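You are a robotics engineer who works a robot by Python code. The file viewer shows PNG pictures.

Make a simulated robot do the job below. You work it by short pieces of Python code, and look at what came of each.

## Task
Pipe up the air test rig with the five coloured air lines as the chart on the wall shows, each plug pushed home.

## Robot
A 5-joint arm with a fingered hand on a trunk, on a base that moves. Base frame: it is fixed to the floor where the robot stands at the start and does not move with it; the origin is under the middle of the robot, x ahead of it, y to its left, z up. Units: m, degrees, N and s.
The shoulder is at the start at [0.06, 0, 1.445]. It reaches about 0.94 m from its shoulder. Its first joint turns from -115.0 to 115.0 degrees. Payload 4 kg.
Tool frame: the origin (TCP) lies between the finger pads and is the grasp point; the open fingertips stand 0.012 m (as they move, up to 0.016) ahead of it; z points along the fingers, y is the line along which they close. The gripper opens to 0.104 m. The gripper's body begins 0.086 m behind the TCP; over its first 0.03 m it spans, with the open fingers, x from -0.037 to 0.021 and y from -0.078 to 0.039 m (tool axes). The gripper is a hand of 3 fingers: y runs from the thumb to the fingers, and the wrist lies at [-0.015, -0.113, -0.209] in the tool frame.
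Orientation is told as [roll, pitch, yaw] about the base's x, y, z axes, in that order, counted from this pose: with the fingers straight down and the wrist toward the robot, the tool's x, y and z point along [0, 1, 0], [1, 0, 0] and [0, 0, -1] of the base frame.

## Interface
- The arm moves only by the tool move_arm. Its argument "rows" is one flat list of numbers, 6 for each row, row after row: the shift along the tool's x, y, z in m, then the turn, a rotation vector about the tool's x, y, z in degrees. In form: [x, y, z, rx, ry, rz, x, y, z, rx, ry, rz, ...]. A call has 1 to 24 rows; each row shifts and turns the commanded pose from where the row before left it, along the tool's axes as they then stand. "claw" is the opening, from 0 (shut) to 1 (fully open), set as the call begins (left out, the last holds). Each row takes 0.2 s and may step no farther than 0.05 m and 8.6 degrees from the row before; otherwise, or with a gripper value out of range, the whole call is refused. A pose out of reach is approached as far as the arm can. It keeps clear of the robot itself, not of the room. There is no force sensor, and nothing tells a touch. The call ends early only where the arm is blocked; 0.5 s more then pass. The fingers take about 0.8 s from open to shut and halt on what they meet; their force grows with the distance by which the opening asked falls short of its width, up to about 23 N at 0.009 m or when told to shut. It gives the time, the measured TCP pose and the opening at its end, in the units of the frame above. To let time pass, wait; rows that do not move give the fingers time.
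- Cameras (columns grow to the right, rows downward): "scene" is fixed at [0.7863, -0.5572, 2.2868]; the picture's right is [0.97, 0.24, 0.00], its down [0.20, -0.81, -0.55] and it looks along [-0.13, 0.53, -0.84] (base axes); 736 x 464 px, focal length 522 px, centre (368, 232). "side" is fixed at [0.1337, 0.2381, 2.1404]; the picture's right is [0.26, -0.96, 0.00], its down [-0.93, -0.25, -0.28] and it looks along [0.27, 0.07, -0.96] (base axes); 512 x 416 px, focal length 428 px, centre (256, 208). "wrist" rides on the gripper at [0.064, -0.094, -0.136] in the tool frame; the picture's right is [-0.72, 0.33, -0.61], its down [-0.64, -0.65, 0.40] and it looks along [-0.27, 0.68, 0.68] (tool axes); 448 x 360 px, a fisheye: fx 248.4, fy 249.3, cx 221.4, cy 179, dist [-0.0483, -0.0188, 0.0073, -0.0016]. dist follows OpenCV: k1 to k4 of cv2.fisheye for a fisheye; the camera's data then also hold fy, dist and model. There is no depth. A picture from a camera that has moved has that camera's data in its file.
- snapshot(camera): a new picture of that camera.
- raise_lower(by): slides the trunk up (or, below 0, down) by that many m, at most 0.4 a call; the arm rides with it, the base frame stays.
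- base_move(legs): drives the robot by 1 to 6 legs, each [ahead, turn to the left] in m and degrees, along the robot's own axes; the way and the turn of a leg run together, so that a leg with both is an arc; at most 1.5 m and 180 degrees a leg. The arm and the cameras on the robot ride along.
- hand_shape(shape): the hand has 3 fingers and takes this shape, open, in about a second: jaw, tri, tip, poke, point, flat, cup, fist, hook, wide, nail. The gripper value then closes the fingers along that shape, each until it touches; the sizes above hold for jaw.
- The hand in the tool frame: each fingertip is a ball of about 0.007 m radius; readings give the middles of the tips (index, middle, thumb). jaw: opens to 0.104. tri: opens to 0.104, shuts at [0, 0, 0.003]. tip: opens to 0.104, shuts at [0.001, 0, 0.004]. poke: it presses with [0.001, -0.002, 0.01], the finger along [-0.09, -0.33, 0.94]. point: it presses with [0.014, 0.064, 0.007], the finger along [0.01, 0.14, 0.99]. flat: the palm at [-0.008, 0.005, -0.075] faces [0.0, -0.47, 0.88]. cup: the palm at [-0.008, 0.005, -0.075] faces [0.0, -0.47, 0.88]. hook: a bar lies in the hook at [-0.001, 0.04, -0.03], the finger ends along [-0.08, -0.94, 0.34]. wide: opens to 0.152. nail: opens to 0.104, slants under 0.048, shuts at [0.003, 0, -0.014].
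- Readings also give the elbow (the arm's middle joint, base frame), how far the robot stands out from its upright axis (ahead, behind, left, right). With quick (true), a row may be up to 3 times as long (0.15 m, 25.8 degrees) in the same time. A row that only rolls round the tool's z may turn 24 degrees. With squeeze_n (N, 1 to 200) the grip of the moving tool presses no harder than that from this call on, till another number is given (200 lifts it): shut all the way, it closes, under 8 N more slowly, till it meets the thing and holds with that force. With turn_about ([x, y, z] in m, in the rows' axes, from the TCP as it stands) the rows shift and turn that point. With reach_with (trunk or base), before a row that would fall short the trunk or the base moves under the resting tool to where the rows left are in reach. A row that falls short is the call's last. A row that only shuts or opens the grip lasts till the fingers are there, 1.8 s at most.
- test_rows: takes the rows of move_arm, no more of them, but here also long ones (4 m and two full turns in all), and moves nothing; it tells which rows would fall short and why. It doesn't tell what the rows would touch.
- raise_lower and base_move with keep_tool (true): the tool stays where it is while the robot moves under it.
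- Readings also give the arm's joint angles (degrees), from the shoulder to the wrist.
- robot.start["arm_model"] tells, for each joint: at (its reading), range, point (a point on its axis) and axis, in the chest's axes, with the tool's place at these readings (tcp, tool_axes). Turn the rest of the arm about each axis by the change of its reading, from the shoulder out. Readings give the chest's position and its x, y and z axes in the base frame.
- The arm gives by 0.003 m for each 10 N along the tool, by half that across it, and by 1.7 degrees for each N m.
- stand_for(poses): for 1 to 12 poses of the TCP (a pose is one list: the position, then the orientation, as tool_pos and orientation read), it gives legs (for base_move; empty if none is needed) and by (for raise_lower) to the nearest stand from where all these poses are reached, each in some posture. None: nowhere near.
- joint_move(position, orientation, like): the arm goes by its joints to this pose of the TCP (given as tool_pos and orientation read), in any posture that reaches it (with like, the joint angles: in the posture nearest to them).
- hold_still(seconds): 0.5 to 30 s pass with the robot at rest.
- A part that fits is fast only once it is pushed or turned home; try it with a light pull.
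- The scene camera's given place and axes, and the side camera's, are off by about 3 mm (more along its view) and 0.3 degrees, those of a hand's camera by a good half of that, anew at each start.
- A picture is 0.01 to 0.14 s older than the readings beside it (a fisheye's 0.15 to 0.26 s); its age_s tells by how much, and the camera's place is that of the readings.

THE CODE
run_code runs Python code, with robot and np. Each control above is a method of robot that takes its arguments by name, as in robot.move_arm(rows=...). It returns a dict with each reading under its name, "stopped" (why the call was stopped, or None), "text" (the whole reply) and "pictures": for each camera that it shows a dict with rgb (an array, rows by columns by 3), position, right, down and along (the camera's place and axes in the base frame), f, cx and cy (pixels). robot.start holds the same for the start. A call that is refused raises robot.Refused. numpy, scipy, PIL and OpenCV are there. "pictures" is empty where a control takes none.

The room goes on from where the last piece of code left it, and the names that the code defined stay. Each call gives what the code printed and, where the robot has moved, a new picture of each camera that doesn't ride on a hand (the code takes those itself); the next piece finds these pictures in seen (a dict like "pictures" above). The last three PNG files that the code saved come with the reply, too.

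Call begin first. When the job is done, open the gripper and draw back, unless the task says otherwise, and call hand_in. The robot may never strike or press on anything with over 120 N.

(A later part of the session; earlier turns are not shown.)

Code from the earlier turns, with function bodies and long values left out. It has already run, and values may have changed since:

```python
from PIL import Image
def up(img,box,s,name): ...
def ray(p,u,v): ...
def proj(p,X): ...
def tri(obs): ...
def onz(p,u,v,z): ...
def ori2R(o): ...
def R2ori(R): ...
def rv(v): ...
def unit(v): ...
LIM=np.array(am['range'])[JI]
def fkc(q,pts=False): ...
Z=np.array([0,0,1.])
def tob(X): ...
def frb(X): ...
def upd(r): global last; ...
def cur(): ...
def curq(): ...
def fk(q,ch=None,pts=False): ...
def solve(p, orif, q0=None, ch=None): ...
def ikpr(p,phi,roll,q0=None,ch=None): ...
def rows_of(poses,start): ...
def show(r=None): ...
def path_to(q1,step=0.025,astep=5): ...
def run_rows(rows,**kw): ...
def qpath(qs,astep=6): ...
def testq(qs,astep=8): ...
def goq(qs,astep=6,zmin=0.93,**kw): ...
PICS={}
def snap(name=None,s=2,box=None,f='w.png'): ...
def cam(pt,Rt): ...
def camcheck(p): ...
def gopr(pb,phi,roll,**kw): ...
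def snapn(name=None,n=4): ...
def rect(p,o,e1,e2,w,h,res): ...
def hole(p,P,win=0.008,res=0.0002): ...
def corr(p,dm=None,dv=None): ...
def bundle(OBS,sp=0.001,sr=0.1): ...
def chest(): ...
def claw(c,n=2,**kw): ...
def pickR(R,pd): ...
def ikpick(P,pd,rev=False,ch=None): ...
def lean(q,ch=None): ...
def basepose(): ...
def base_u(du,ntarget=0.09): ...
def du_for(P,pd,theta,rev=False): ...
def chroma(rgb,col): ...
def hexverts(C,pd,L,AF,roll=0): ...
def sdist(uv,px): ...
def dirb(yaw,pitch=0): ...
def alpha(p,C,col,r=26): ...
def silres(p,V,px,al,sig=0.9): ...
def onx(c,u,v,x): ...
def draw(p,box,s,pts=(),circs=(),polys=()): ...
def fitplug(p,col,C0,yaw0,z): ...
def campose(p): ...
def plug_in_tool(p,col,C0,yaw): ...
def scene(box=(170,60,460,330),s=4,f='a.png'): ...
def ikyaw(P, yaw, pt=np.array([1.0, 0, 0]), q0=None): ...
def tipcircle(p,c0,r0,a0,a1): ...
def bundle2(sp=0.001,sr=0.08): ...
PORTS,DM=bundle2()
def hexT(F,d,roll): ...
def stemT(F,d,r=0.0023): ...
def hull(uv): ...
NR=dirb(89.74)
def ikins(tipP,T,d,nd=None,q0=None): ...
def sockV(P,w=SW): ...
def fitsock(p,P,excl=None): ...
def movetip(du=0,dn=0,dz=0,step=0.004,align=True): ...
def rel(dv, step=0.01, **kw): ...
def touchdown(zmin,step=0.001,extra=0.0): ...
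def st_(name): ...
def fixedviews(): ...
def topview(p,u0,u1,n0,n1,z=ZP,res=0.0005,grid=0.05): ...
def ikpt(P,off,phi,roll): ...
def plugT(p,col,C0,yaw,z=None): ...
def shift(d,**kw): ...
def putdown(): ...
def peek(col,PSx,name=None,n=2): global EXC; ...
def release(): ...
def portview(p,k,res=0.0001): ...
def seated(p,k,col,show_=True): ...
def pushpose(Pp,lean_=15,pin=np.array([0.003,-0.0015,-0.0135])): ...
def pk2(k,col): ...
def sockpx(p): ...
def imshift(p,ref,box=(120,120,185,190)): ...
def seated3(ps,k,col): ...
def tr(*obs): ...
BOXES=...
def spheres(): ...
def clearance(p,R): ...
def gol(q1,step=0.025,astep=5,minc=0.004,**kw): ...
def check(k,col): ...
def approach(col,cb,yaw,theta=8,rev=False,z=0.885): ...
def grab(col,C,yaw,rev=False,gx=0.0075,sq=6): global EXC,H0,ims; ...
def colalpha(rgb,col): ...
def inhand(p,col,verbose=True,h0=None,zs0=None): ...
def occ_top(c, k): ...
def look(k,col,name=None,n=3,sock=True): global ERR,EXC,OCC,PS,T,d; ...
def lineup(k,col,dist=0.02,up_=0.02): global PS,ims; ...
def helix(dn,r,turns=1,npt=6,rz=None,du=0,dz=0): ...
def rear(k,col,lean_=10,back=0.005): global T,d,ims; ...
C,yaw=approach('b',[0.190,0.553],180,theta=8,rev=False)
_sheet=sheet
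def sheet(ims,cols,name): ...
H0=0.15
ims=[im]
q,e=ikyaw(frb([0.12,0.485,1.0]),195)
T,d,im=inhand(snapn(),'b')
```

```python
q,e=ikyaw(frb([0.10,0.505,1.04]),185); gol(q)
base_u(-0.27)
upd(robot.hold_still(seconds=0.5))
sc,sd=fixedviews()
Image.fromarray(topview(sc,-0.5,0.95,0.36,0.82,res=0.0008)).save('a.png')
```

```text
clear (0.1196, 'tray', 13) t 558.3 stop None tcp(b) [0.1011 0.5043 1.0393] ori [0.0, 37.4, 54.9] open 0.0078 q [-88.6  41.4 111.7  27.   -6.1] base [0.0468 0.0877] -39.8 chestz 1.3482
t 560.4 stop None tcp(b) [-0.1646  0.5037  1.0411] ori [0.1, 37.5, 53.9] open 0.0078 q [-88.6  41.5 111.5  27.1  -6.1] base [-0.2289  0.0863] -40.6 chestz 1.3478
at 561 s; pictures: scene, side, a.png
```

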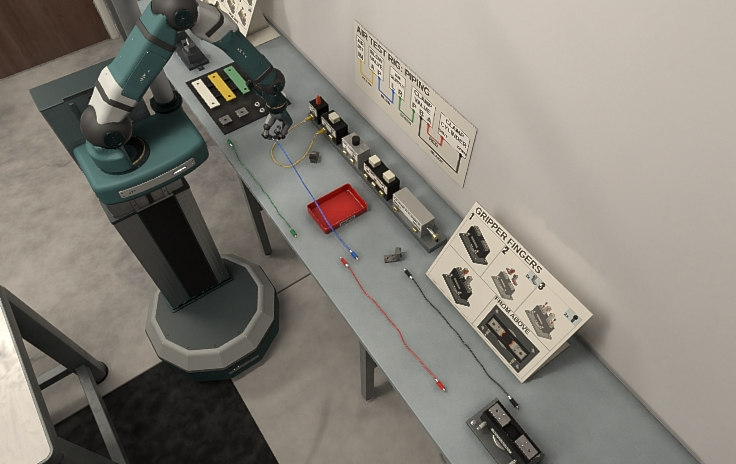

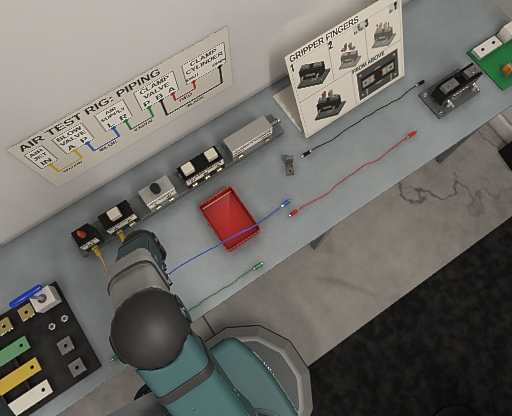

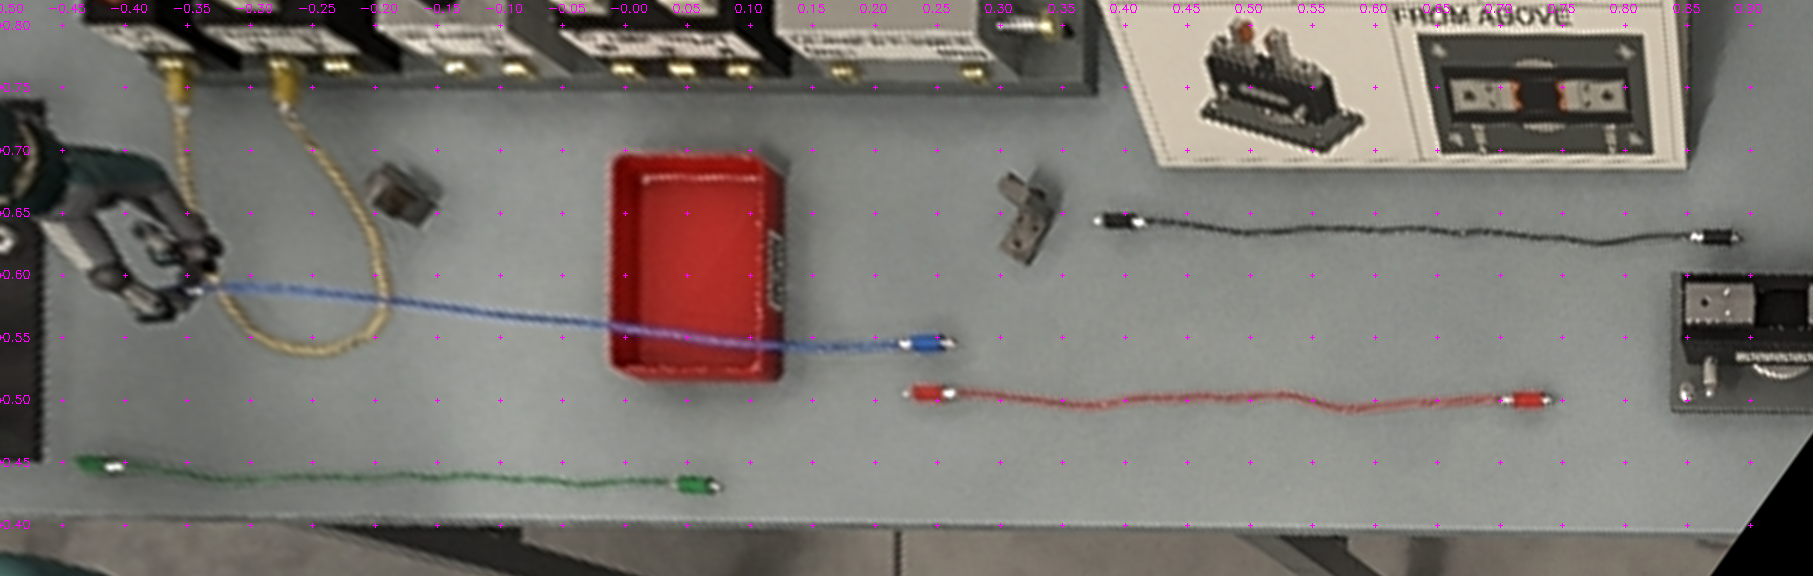

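```python
print(LIM)
q,e=ikyaw(frb([-0.06,0.47,1.16]),195); print(q,e); gol(q)
q,e=ikyaw(frb([0.0,0.41,1.21]),207); print(q,e); gol(q)
upd(robot.hold_still(seconds=0.7))
sc,sd=fixedviews()
Image.fromarray(topview(sc,-0.5,0.95,0.36,0.82,res=0.0008)).save('a.png')
T,d,im=inhand(snapn(),'b'); Image.fromarray(im).save('b.png')
```

```text
[[-112.  112.]
 [ -18.  155.]
 [   2.  147.]
 [-115.  115.]
 [-172.  172.]]
[-75.0807  23.818  115.6137  40.5684 -30.2814] 4.712319423560985e-12
clear (0.1684, 'br1', 14) t 563.1 stop None tcp(b) [-0.0602  0.4706  1.1604] ori [0.0, 37.3, 64.5] open 0.0078 q [-75.1  23.6 115.7  40.5 -30.3] base [-0.229   0.0864] -40.6 chestz 1.3476
[-65.3705  12.8997 121.5056  45.5947 -51.9876] 2.220446049250313e-14
clear (0.2834, 'tray', 13) t 565.2 stop None tcp(b) [0.001  0.4108 1.2108] ori [0.1, 37.2, 76.3] open 0.0077 q [-65.4  13.1 121.3  45.6 -51.7] base [-0.229   0.0864] -40.6 chestz 1.3476
inhand x [ 0.0219 -0.0024 -0.0132  0.0343  0.1646 24.6122] tip [ 0.0322 -0.0014 -0.0084] h 0.150 cost 13.1
at 566 s; pictures: scene, side, a.png, b.png
```

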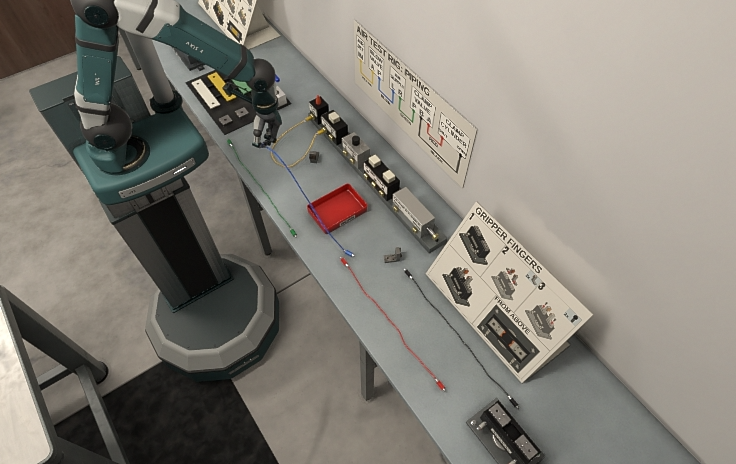

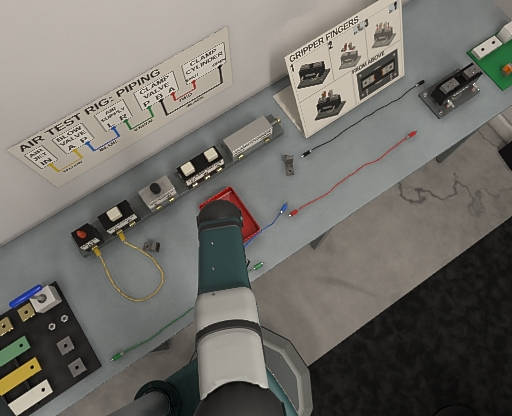

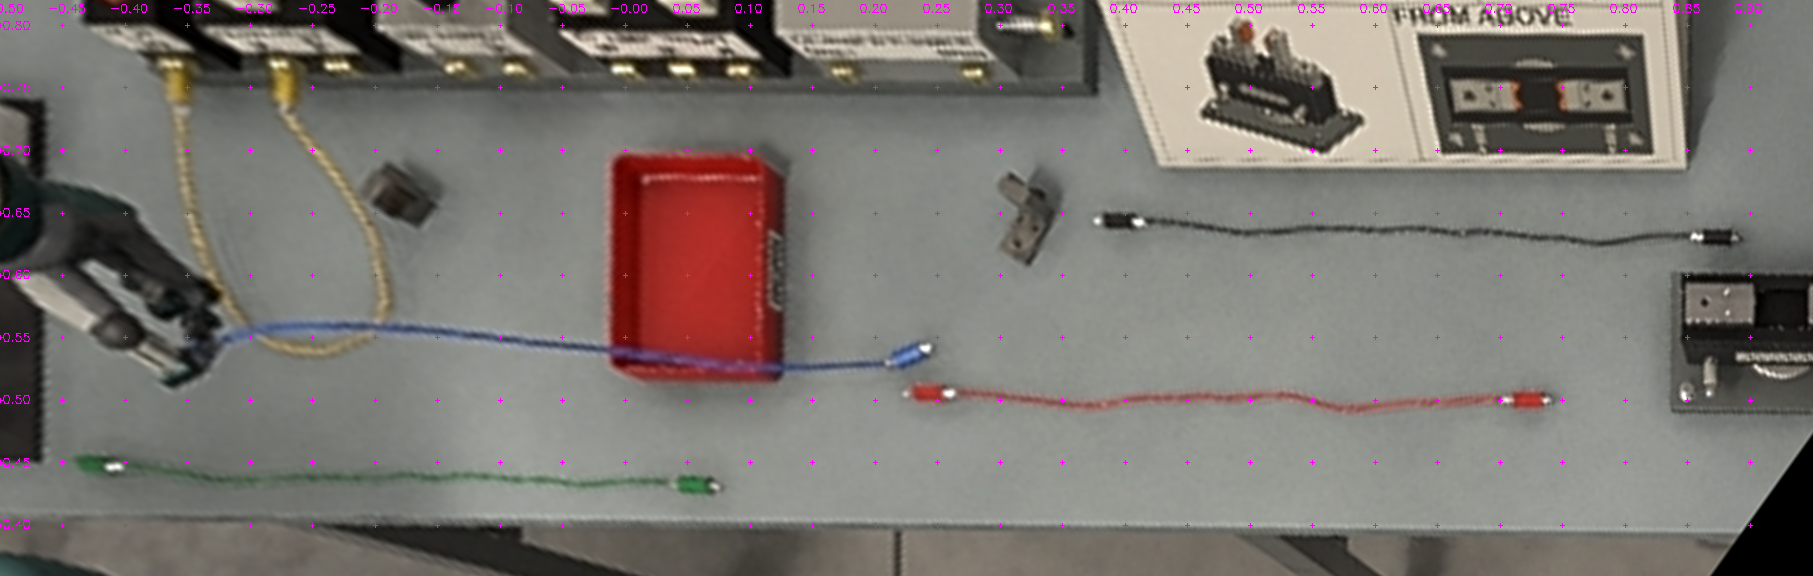

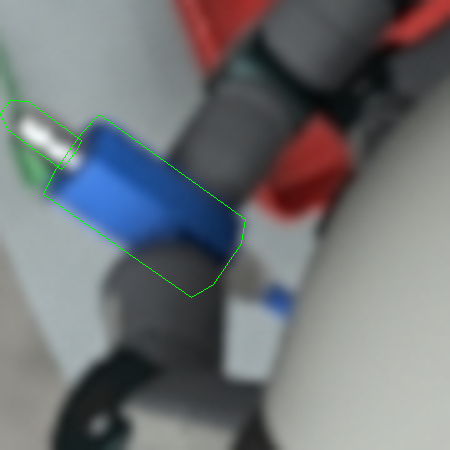

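```python
q,e=ikyaw(frb([-0.085,0.365,1.185]),207); print(q,e); gol(q,step=0.015)
upd(robot.hold_still(seconds=0.5))
sc,sd=fixedviews()
Image.fromarray(topview(sc,-0.5,0.5,0.36,0.82,res=0.0008)).save('a.png')
```

```text
[-75.9793   6.1667 136.2507  37.5827 -41.3787] 1.743728716974147e-10
clear (0.3222, 'tray', 15) t 567.9 stop None tcp(b) [-0.0839  0.3647  1.1861] ori [0.2, 37.5, 77.0] open 0.0077 q [-75.7   6.2 136.3  37.6 -42. ] base [-0.229   0.0864] -40.6 chestz 1.3476
at 568 s; pictures: scene, side, a.png
```

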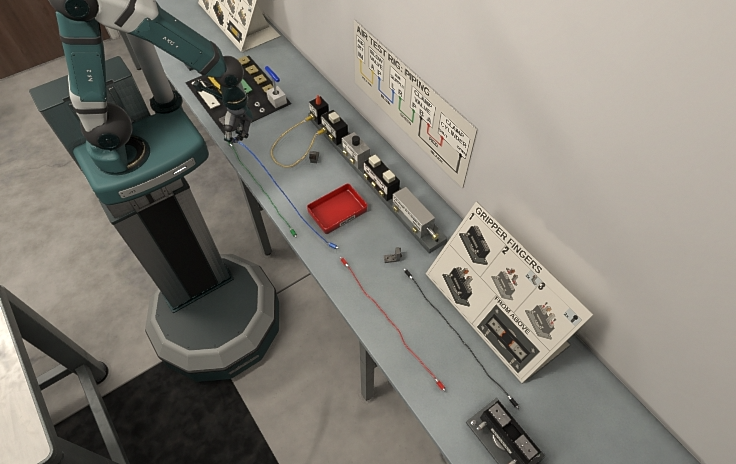

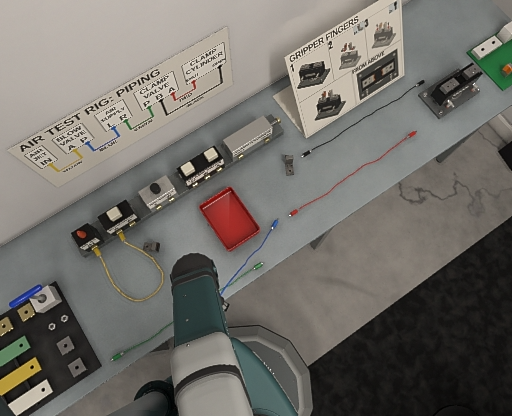

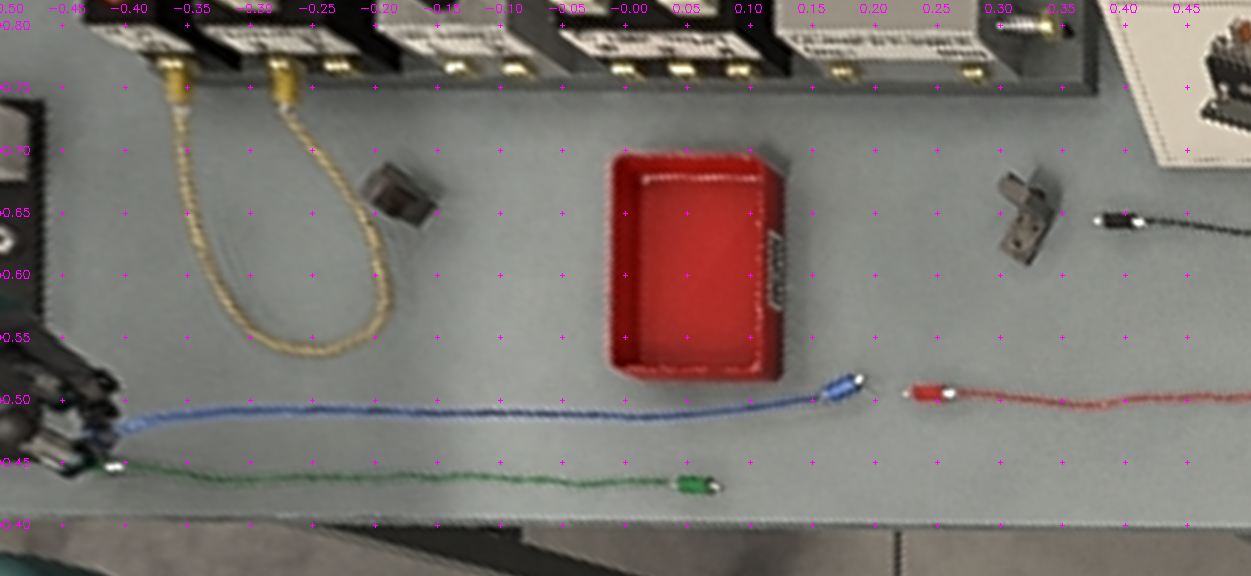

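```python
q,e=ikyaw(frb([-0.16,0.375,1.165]),203); print(q,e); gol(q,step=0.015)
q,e=ikyaw(frb([-0.22,0.45,1.13]),190); print(q,e); gol(q,step=0.015)
upd(robot.hold_still(seconds=0.5))
sc,sd=fixedviews()
Image.fromarray(topview(sc,-0.5,0.5,0.36,0.82,res=0.0008)).save('a.png')
```

```text
[-89.0713   9.3532 137.1393  33.5075 -24.2868] 1.4722445484949277e-12
clear (0.3281, 'tray', 15) t 570.2 stop None tcp(b) [-0.162   0.3743  1.1641] ori [0.2, 37.3, 72.4] open 0.0077 q [-89.3   9.2 137.2  33.5 -23.9] base [-0.229   0.0864] -40.6 chestz 1.3476
[-96.6744  23.5981 123.1037  33.2982  -3.6837] 2.220446049250313e-14
clear (0.265, 'br1', 14) t 572.3 stop None tcp(b) [-0.2188  0.4509  1.1296] ori [0.0, 37.3, 59.5] open 0.0077 q [-96.5  23.7 122.9  33.4  -3.9] base [-0.2289  0.0863] -40.6 chestz 1.3476
at 573 s; pictures: scene, side, a.png
```

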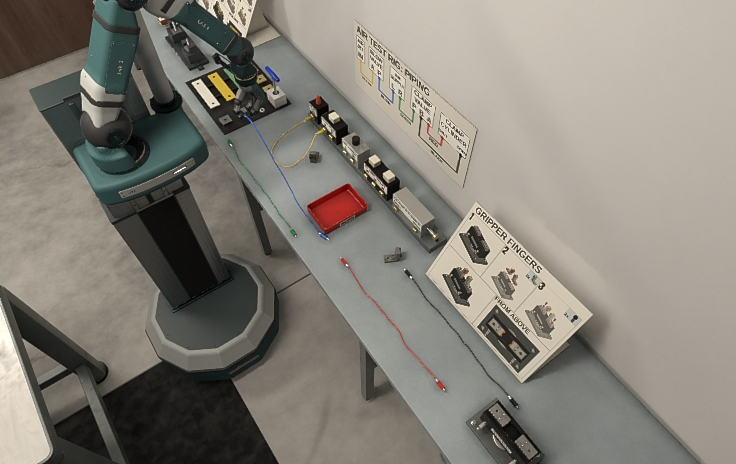

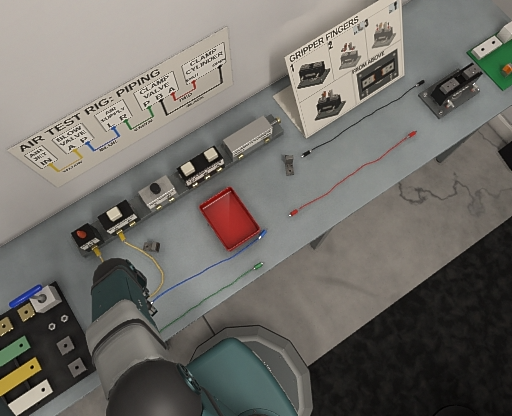

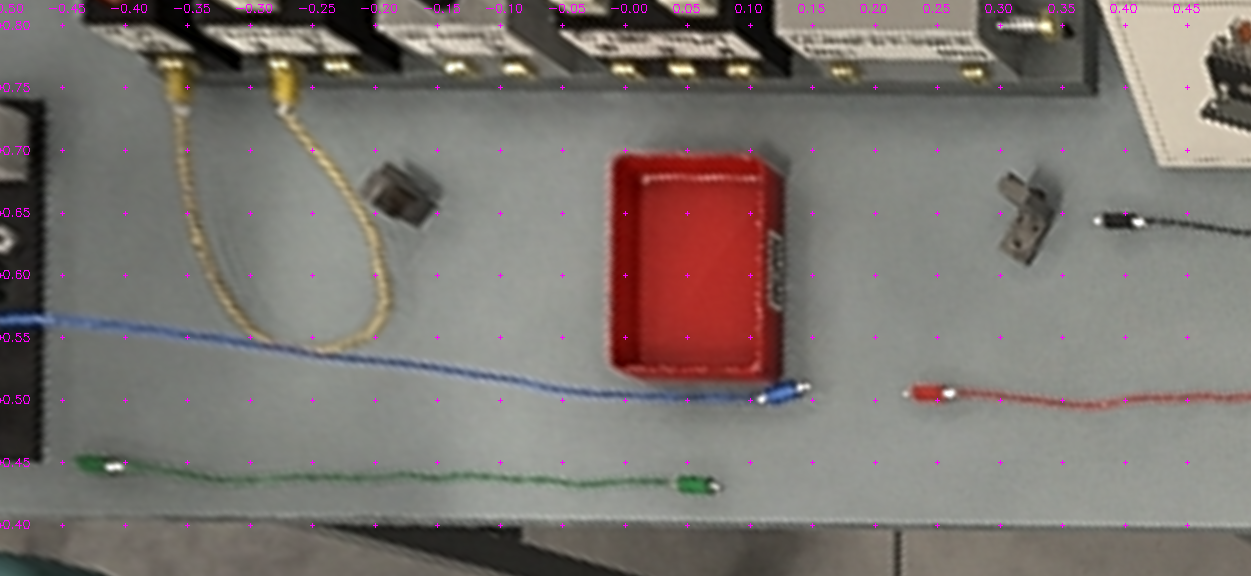

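```python
q,e=ikyaw(frb([-0.225,0.47,1.12]),184); gol(q,step=0.015)
base_u(-0.26)
upd(robot.hold_still(seconds=0.5))
sc,sd=fixedviews()
Image.fromarray(topview(sc,-0.6,0.4,0.36,0.82,res=0.0008)).save('a.png')
T,d,im=inhand(snapn(),'b'); Image.fromarray(im).save('b.png')
```

```text
clear (0.247, 'br1', 14) t 573.8 stop None tcp(b) [-0.2257  0.4698  1.1216] ori [0.0, 37.5, 53.4] open 0.0077 q [-96.6  27.1 119.2  33.9   2.3] base [-0.229   0.0864] -40.6 chestz 1.3476
t 576.3 stop None tcp(b) [-0.4893  0.47    1.1208] ori [0.1, 37.5, 53.6] open 0.0077 q [-96.6  28.1 117.9  34.4   2.2] base [-0.4904  0.0886] -40.9 chestz 1.3469
inhand x [ 0.0215 -0.0024 -0.0133  0.0297  0.1681 23.2529] tip [ 0.0318 -0.0015 -0.0085] h 0.150 cost 20.1
at 577 s; pictures: scene, side, a.png, b.png
```

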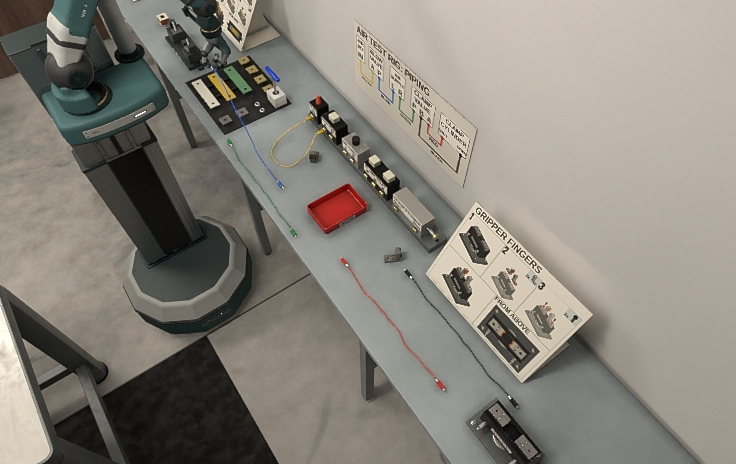

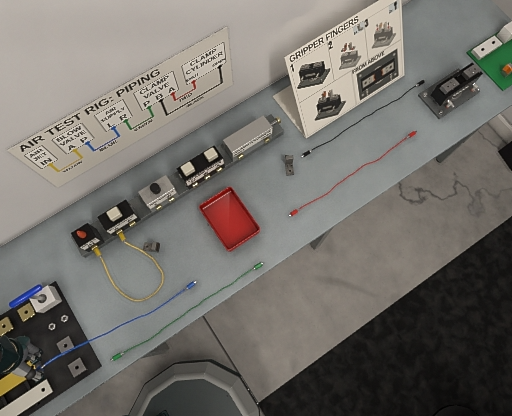

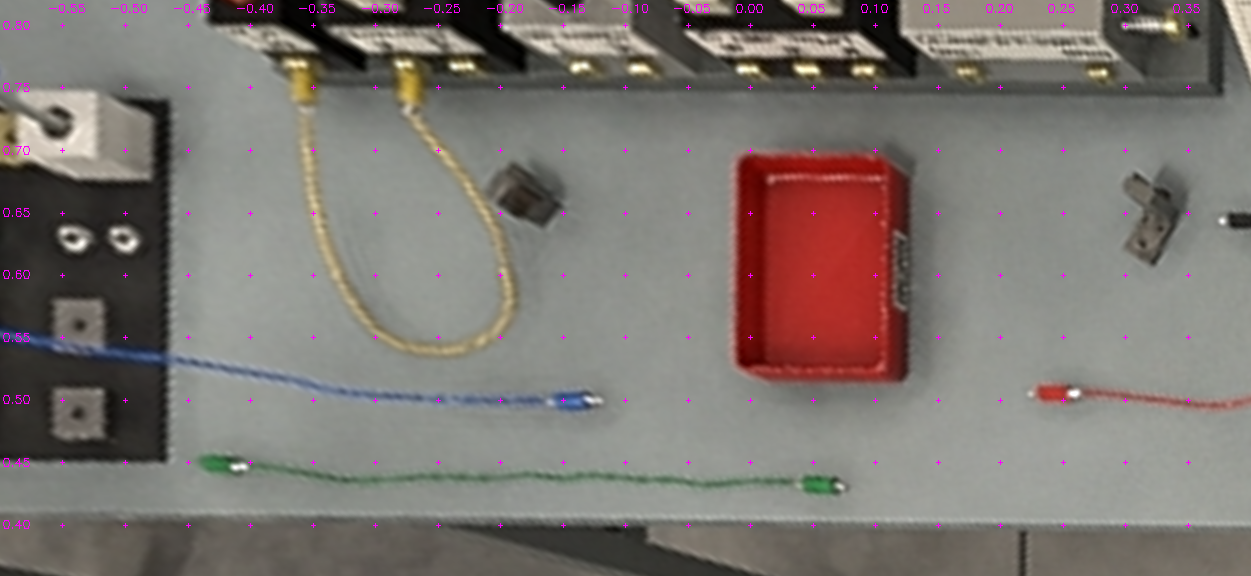

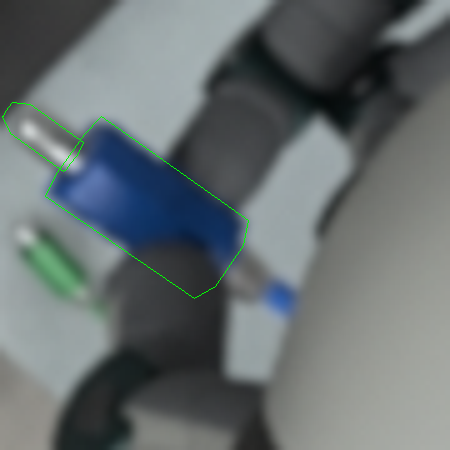

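```python
q,e=ikyaw(frb([-0.40,0.58,1.12]),155); print(q,e); gol(q,step=0.02)
upd(robot.base_move(legs=[[0.14,0.5]],keep_tool=True)); show()
q,e=ikyaw(frb([-0.30,0.66,1.11]),115); print(q,e); gol(q,step=0.02)
upd(robot.base_move(legs=[[0.14,0]],keep_tool=True)); show()
q,e=ikyaw(frb([-0.20,0.675,1.06]),85); print(q,e); gol(q,step=0.02)
upd(robot.hold_still(seconds=0.5))
sc,sd=fixedviews()
Image.fromarray(topview(sc,-0.6,0.4,0.36,0.82,res=0.0008)).save('a.png')
T,d,im=inhand(snapn(),'b'); Image.fromarray(im).save('b.png')
```

```text
[-83.781   39.9848  95.7672  44.248   18.3499] 1.1102230246251565e-14
clear (0.1413, 'T', 14) t 578.9 stop None tcp(b) [-0.3992  0.583   1.1214] ori [0.0, 36.9, 24.9] open 0.0077 q [-83.8  40.   95.6  44.3  18.1] base [-0.4904  0.0886] -40.9 chestz 1.3469
t 582.3 stop None tcp(b) [-0.3982  0.5845  1.1199] ori [-0.1, 37.1, 24.6] open 0.0077 q [-98.7  39.3  96.5  43.9  33.8] base [-0.3476  0.0872] -40.1 chestz 1.3477
[-86.9905  46.7173  84.3377  48.945   62.1891] 2.6057023205794396e-11
clear (0.1278, 'tops', 14) t 585.3 stop None tcp(b) [-0.2989  0.6584  1.1084] ori [-0.3, 37.1, -15.8] open 0.0077 q [-86.9  46.8  84.4  48.8  62.2] base [-0.3477  0.0872] -40.1 chestz 1.3479
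t 589.0 stop None tcp(b) [-0.3001  0.6596  1.1096] ori [-0.3, 37.1, -15.7] open 0.0077 q [-101.1   48.3   81.5   50.1   76.4] base [-0.2144  0.0871] -40.1 chestz 1.3472
[-91.546   51.5855  84.9325  43.482   96.7568] 2.220446049250313e-14
clear (0.0926, 'tops', 13) t 590.7 stop None tcp(b) [-0.2025  0.6735  1.0584] ori [-0.6, 36.9, -45.8] open 0.0079 q [-91.5  51.6  84.9  43.6  96.6] base [-0.2145  0.0872] -40.1 chestz 1.3472
inhand x [ 0.0213 -0.0018 -0.013   0.0502  0.1524 24.2276] tip [ 0.0317 -0.0004 -0.0087] h 0.150 cost 24.9
at 591 s; pictures: scene, side, a.png, b.png
```

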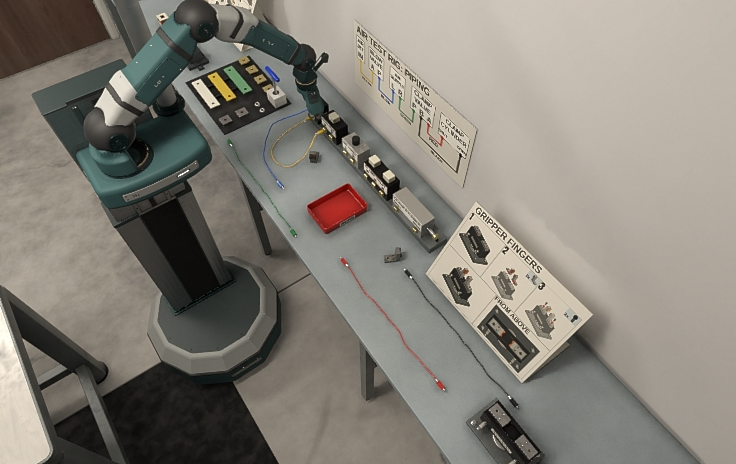

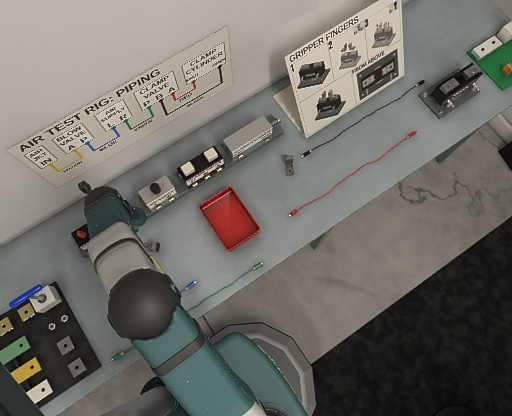

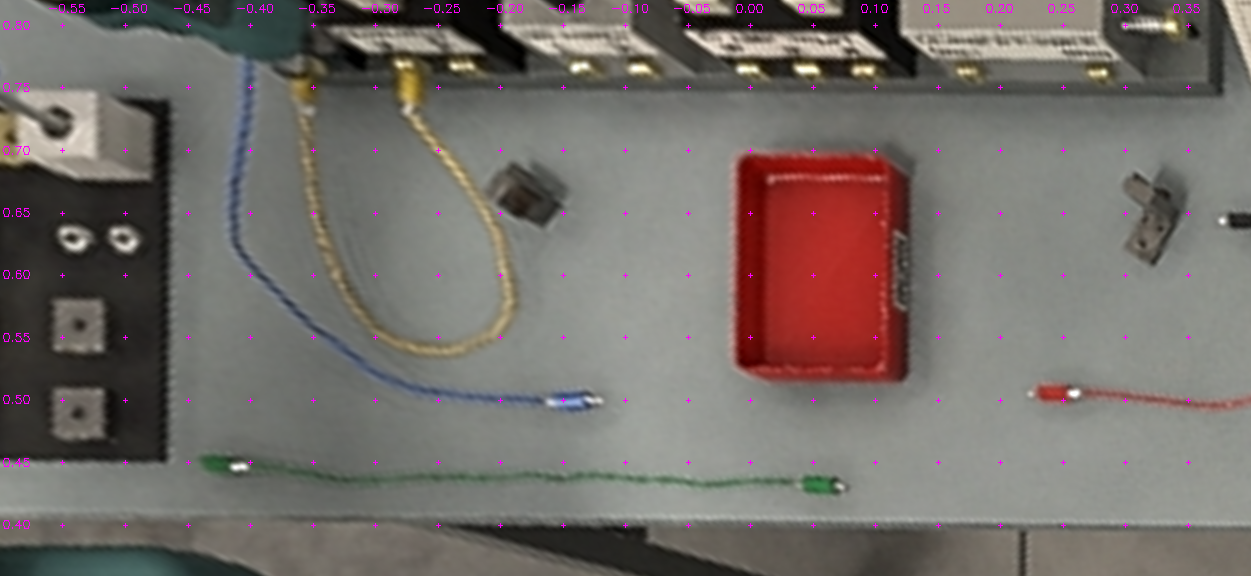

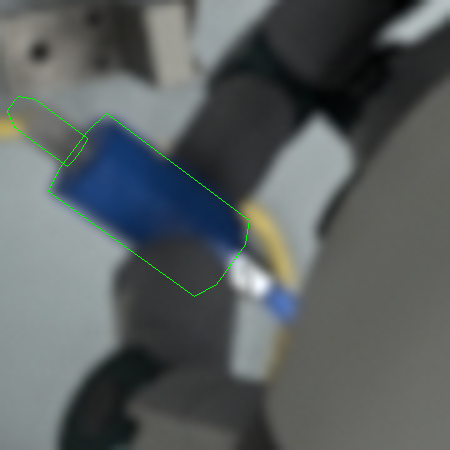

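```python
def addplug(k):
    u,n,z=tob(PORTS[k]); BOXES['p%d'%k]=(u-0.0065,u+0.0065,n-0.031,n,z-0.0065,z+0.0065)
addplug(0); addplug(1)
def autoH(col,p=None):
    global H0,T,d
    p=p or snapn(); ft=np.array(p['last']['fingertips']); nn=unit(ft[0]-ft[2]); hs=[]
    for h in (0.0,0.15):
        T_,d_,_=inhand(p,col,verbose=False,h0=h); hs.append(d_@nn)
    H=0.15*(0-hs[0])/(hs[1]-hs[0]); print('nn',nn,'auto H0',round(H,3)); return H
q,e=ikyaw(frb([-0.185,0.665,0.97]),88); gol(q,step=0.02); upd(robot.hold_still(seconds=0.5))
H0=autoH('b'); T,d,im=inhand(snapn(),'b'); Image.fromarray(im).save('b.png')
for dist in (0.016,0.0,-0.006):
    q=ikins(PORTS[2]-NR*dist,T,d); print(dist,q,q[1:4].sum(),clearance(*fk(q)))
```

```text
clear (0.0638, 'sup', 14) t 592.7 stop None tcp(b) [-0.1826  0.6637  0.9708] ori [-0.2, 37.0, -43.3] open 0.0079 q [-89.5  61.6  83.1  35.2  92.3] base [-0.2145  0.0872] -40.1 chestz 1.3472
nn [0.0169 0.9991 0.0379] auto H0 0.049
inhand x [ 0.0219 -0.0021 -0.0141 -0.0198  0.0765 22.5918] tip [ 0.0324 -0.0026 -0.0119] h 0.049 cost 19.9
0.016 [-90.0309  73.801   73.4234  29.9733  94.0427] 177.19774586710042 (0.0024, 'br1', 15)
0.0 [-90.0172  75.8358  68.4136  32.9483  94.0289] 177.19775117660618 (0.0122, 'p1', 16)
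-0.006 [-90.0122  76.6632  66.421   34.1135  94.024 ] 177.19775305426242 (0.0123, 'p1', 16)
at 593 s; pictures: scene, side, b.png
```

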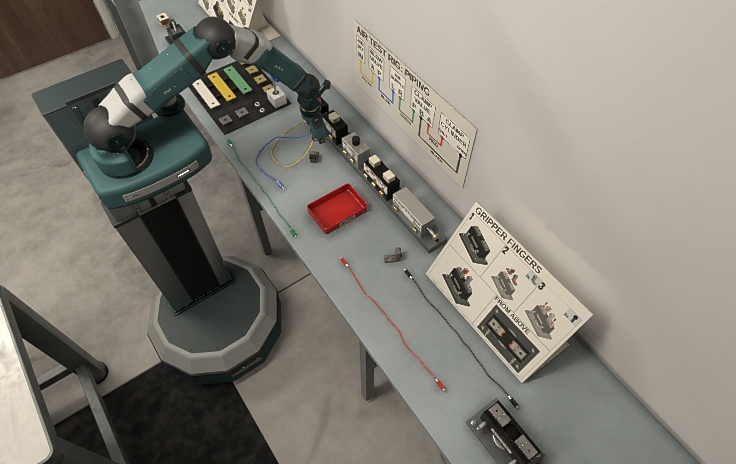

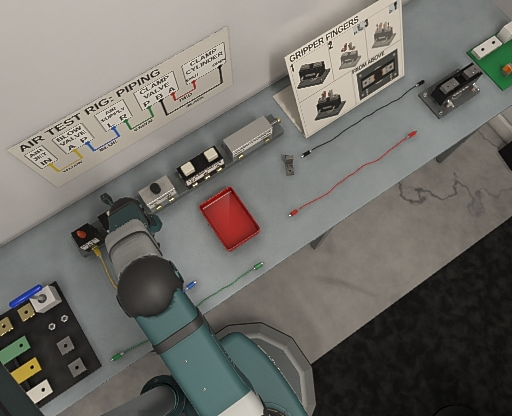

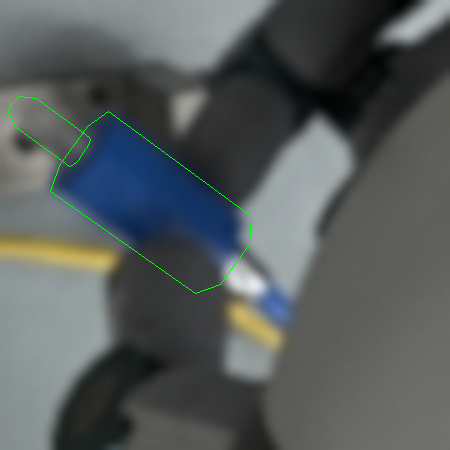

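```python
lineup(2,'b',dist=0.010,up_=0.025)
sheet(ims,2,'a.png'); up(PICS['lk']['rgb'],(0,0,448,360),2,'w.png')
```

```text
clear (0.0204, 'br1', 15) t 594.8 stop None tcp(b) [-0.1891  0.6901  0.9161] ori [3.0, 37.1, -42.6] open 0.0076 q [-90.2  70.9  74.3  32.   94.2] base [-0.2144  0.0871] -40.1 chestz 1.3472
clear (0.0082, 'br1', 15) t 596.2 stop None tcp(b) [-0.1852  0.6901  0.8921] ori [2.8, 37.1, -42.6] open 0.0076 q [-89.9  74.4  71.5  31.3  94. ] base [-0.2145  0.0872] -40.1 chestz 1.3472
sock [ 1.1 -0.3 17. ] ERR [ 2.3 -9.1 -0.8] yaw,pitch [ 3.3 -0.4] T [ 31.4  -1.3 -11. ] tcp [-184.4  690.6  893.6] ft [  3.6   9.8 -13.    3.3 -13.6 -14.9]
sock [ 0.4  1.2 16.8] ERR [ 0.4 -9.6 -0.3] yaw,pitch [ 0.3 -0.5] T [ 31.3  -1.2 -10.9] tcp [-185.5  691.3  894.7] ft [  3.6   9.8 -13.    3.3 -13.6 -14.9]
at 598 s; pictures: scene, side, a.png, w.png
```

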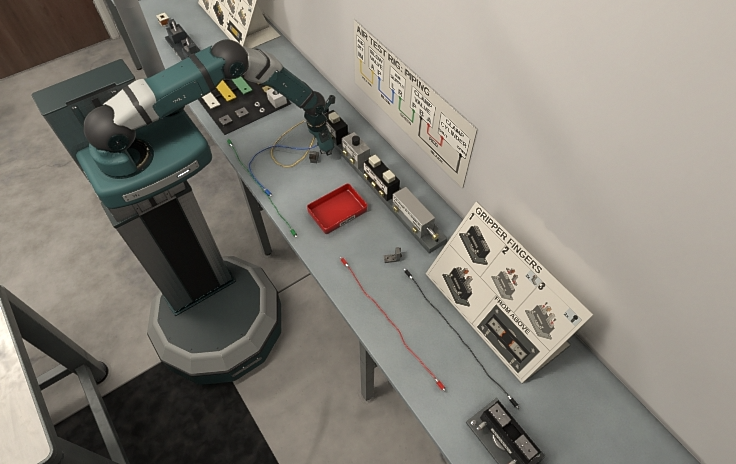

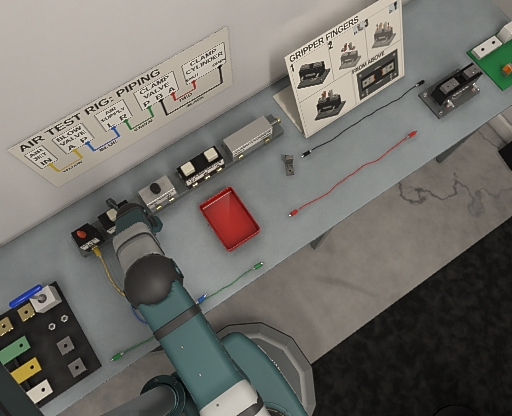

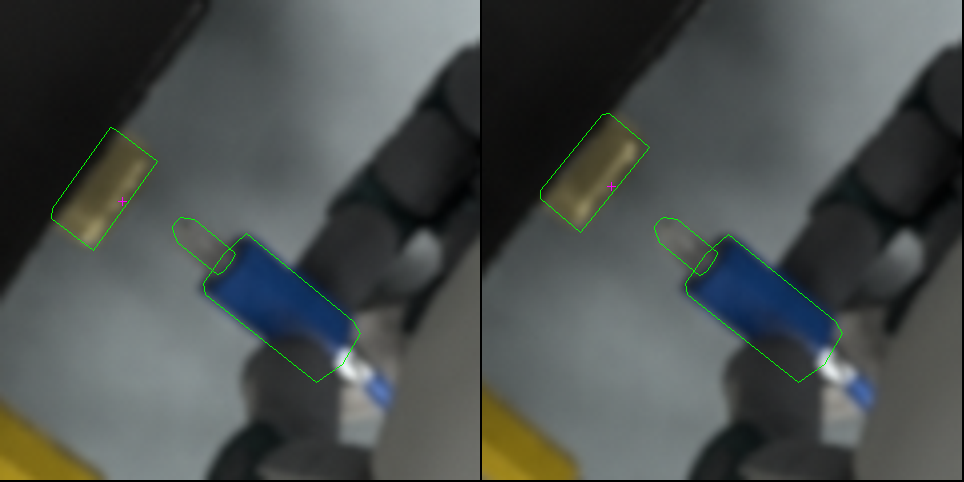

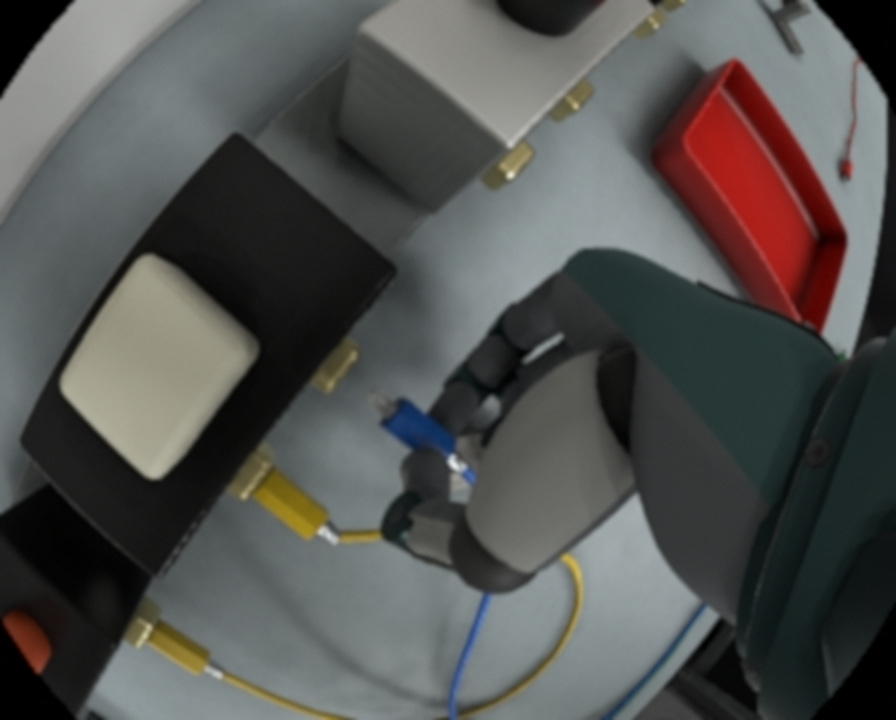

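```python
ims=[]
movetip(-ERR[0],-ERR[1]-0.004,0.0003-ERR[2],align=False); ims.append(look(2,'b'))
movetip(-ERR[0],-ERR[1]-0.001,0.0003-ERR[2],align=False); ims.append(look(2,'b',sock=False))
movetip(0,0.002,0,align=False); ims.append(look(2,'b',sock=False))
sheet(ims,3,'a.png')
```

```text
sock [ 0.3  0.5 16.6] ERR [-1.  -4.6 -0.5] yaw,pitch [-0.3 -0.6] T [ 31.5  -1.4 -11. ] tcp [-186.8  695.4  893.5] ft [  3.6   9.8 -13.    3.3 -13.6 -14.9]
sock [0. 0. 0.] ERR [ 0.  -1.3  1.1] yaw,pitch [-0.6 -0.6] T [ 31.4  -1.5 -11. ] tcp [-185.6  698.7  894.1] ft [  3.6   9.8 -13.    3.3 -13.6 -14.9]
sock [0. 0. 0.] ERR [0.7 1.1 0.3] yaw,pitch [-0.2 -0.7] T [ 31.5  -1.4 -11.1] tcp [-185.2  701.   894.5] ft [  3.6   9.8 -13.    3.3 -13.6 -14.9]
at 601 s; pictures: scene, side, a.png
```

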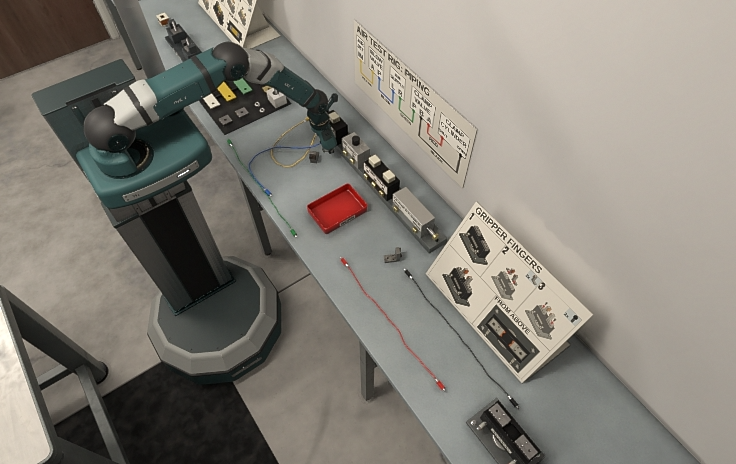

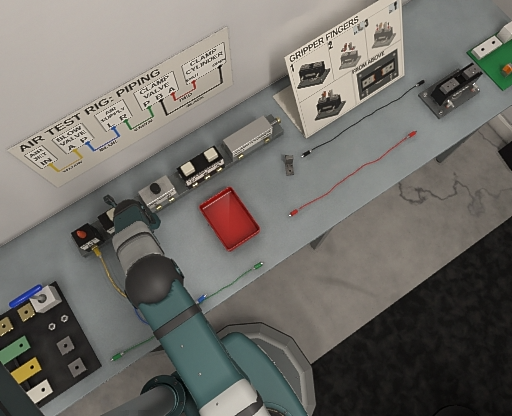

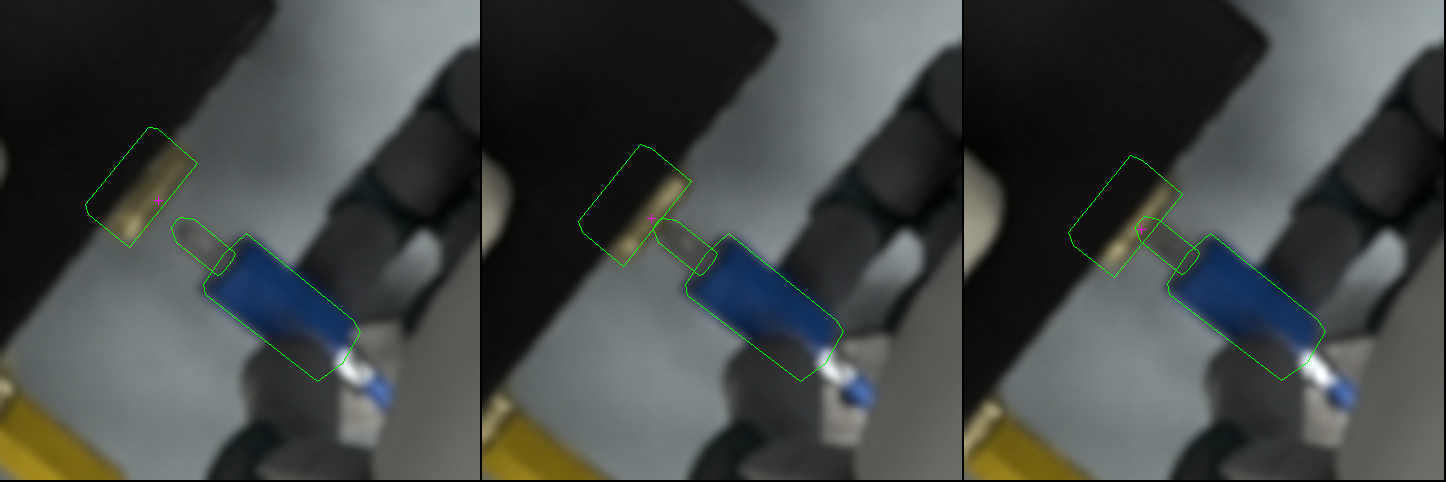

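```python
ims=[]
for i in range(3):
    movetip(-0.0003 if i==0 else 0,0.002,0.0002,align=False); ims.append(look(2,'b',sock=False))
sheet(ims,3,'a.png')
```

```text
sock [0. 0. 0.] ERR [ 0.3  1.  -0.7] yaw,pitch [-0.8 -0.6] T [ 30.2  -1.  -10.5] tcp [-185.5  702.2  893.9] ft [  3.6   9.8 -13.    1.7 -12.1 -15.4]
sock [0. 0. 0.] ERR [ 1.2  1.7 -0.1] yaw,pitch [-0.8 -0.6] T [ 30.   -1.  -10.5] tcp [-184.6  703.1  894.5] ft [  3.6   9.8 -13.    1.7 -12.1 -15.4]
sock [0. 0. 0.] ERR [ 0.8  2.2 -1. ] yaw,pitch [-0.6 -0.6] T [ 29.1  -1.1 -10.5] tcp [-185.   704.5  892.7] ft [  3.6   9.8 -13.    1.6 -12.4 -14.6]
at 605 s; pictures: scene, side, a.png
```

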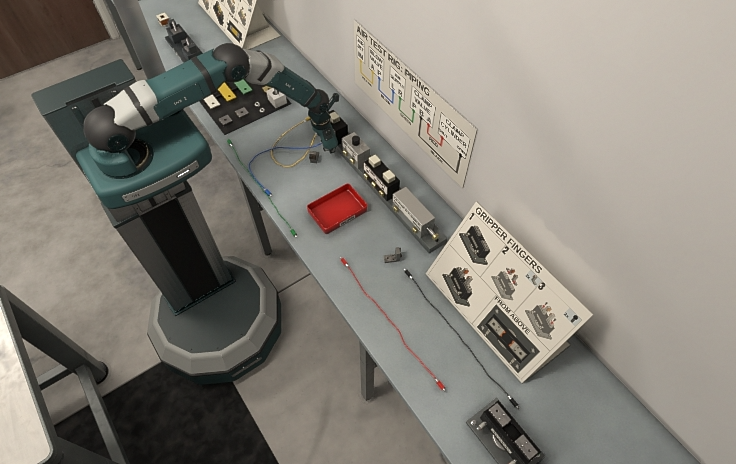

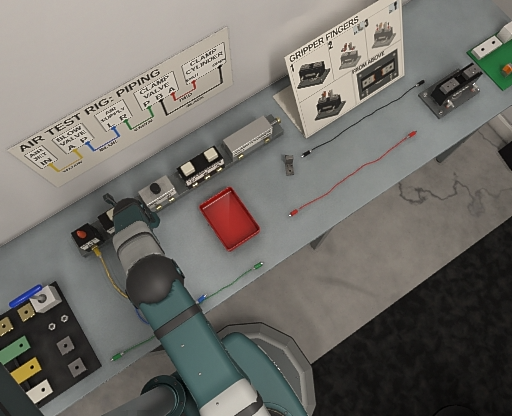

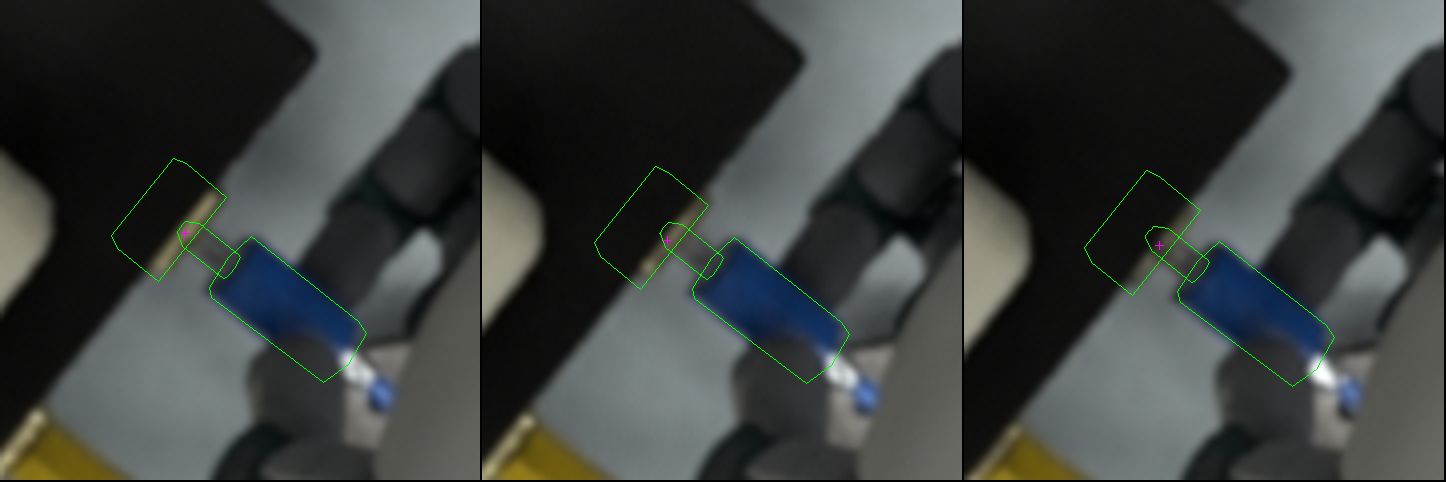

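```python
ims=[]
movetip(-0.0005,-0.001,0.0015,align=False); ims.append(look(2,'b',sock=False))
movetip(0,0,0.001,align=False); ims.append(look(2,'b',sock=False))
helix(0.0005,0.0008,rz=0.0015,dz=-0.001); ims.append(look(2,'b',sock=False))
sheet(ims,3,'a.png')
```

```text
sock [0. 0. 0.] ERR [0.9 3.6 2.4] yaw,pitch [ 0.5 -0.7] T [ 30.7  -1.5 -11.6] tcp [-185.2  704.3  896. ] ft [  3.6   9.8 -13.    2.1 -14.3 -15.3]
sock [0. 0. 0.] ERR [0.7 3.1 3.2] yaw,pitch [ 1.8 -0.6] T [ 30.8  -1.2 -12. ] tcp [-185.9  703.9  896.1] ft [  3.6   9.8 -13.    2.9 -14.6 -14.8]
sock [0. 0. 0.] ERR [0.6 3.9 3.2] yaw,pitch [ 3.1 -0.6] T [ 31.   -1.1 -12.8] tcp [-186.5  704.5  895.3] ft [  3.3   8.8 -12.9   2.9 -14.6 -14.8]
at 609 s; pictures: scene, side, a.png
```

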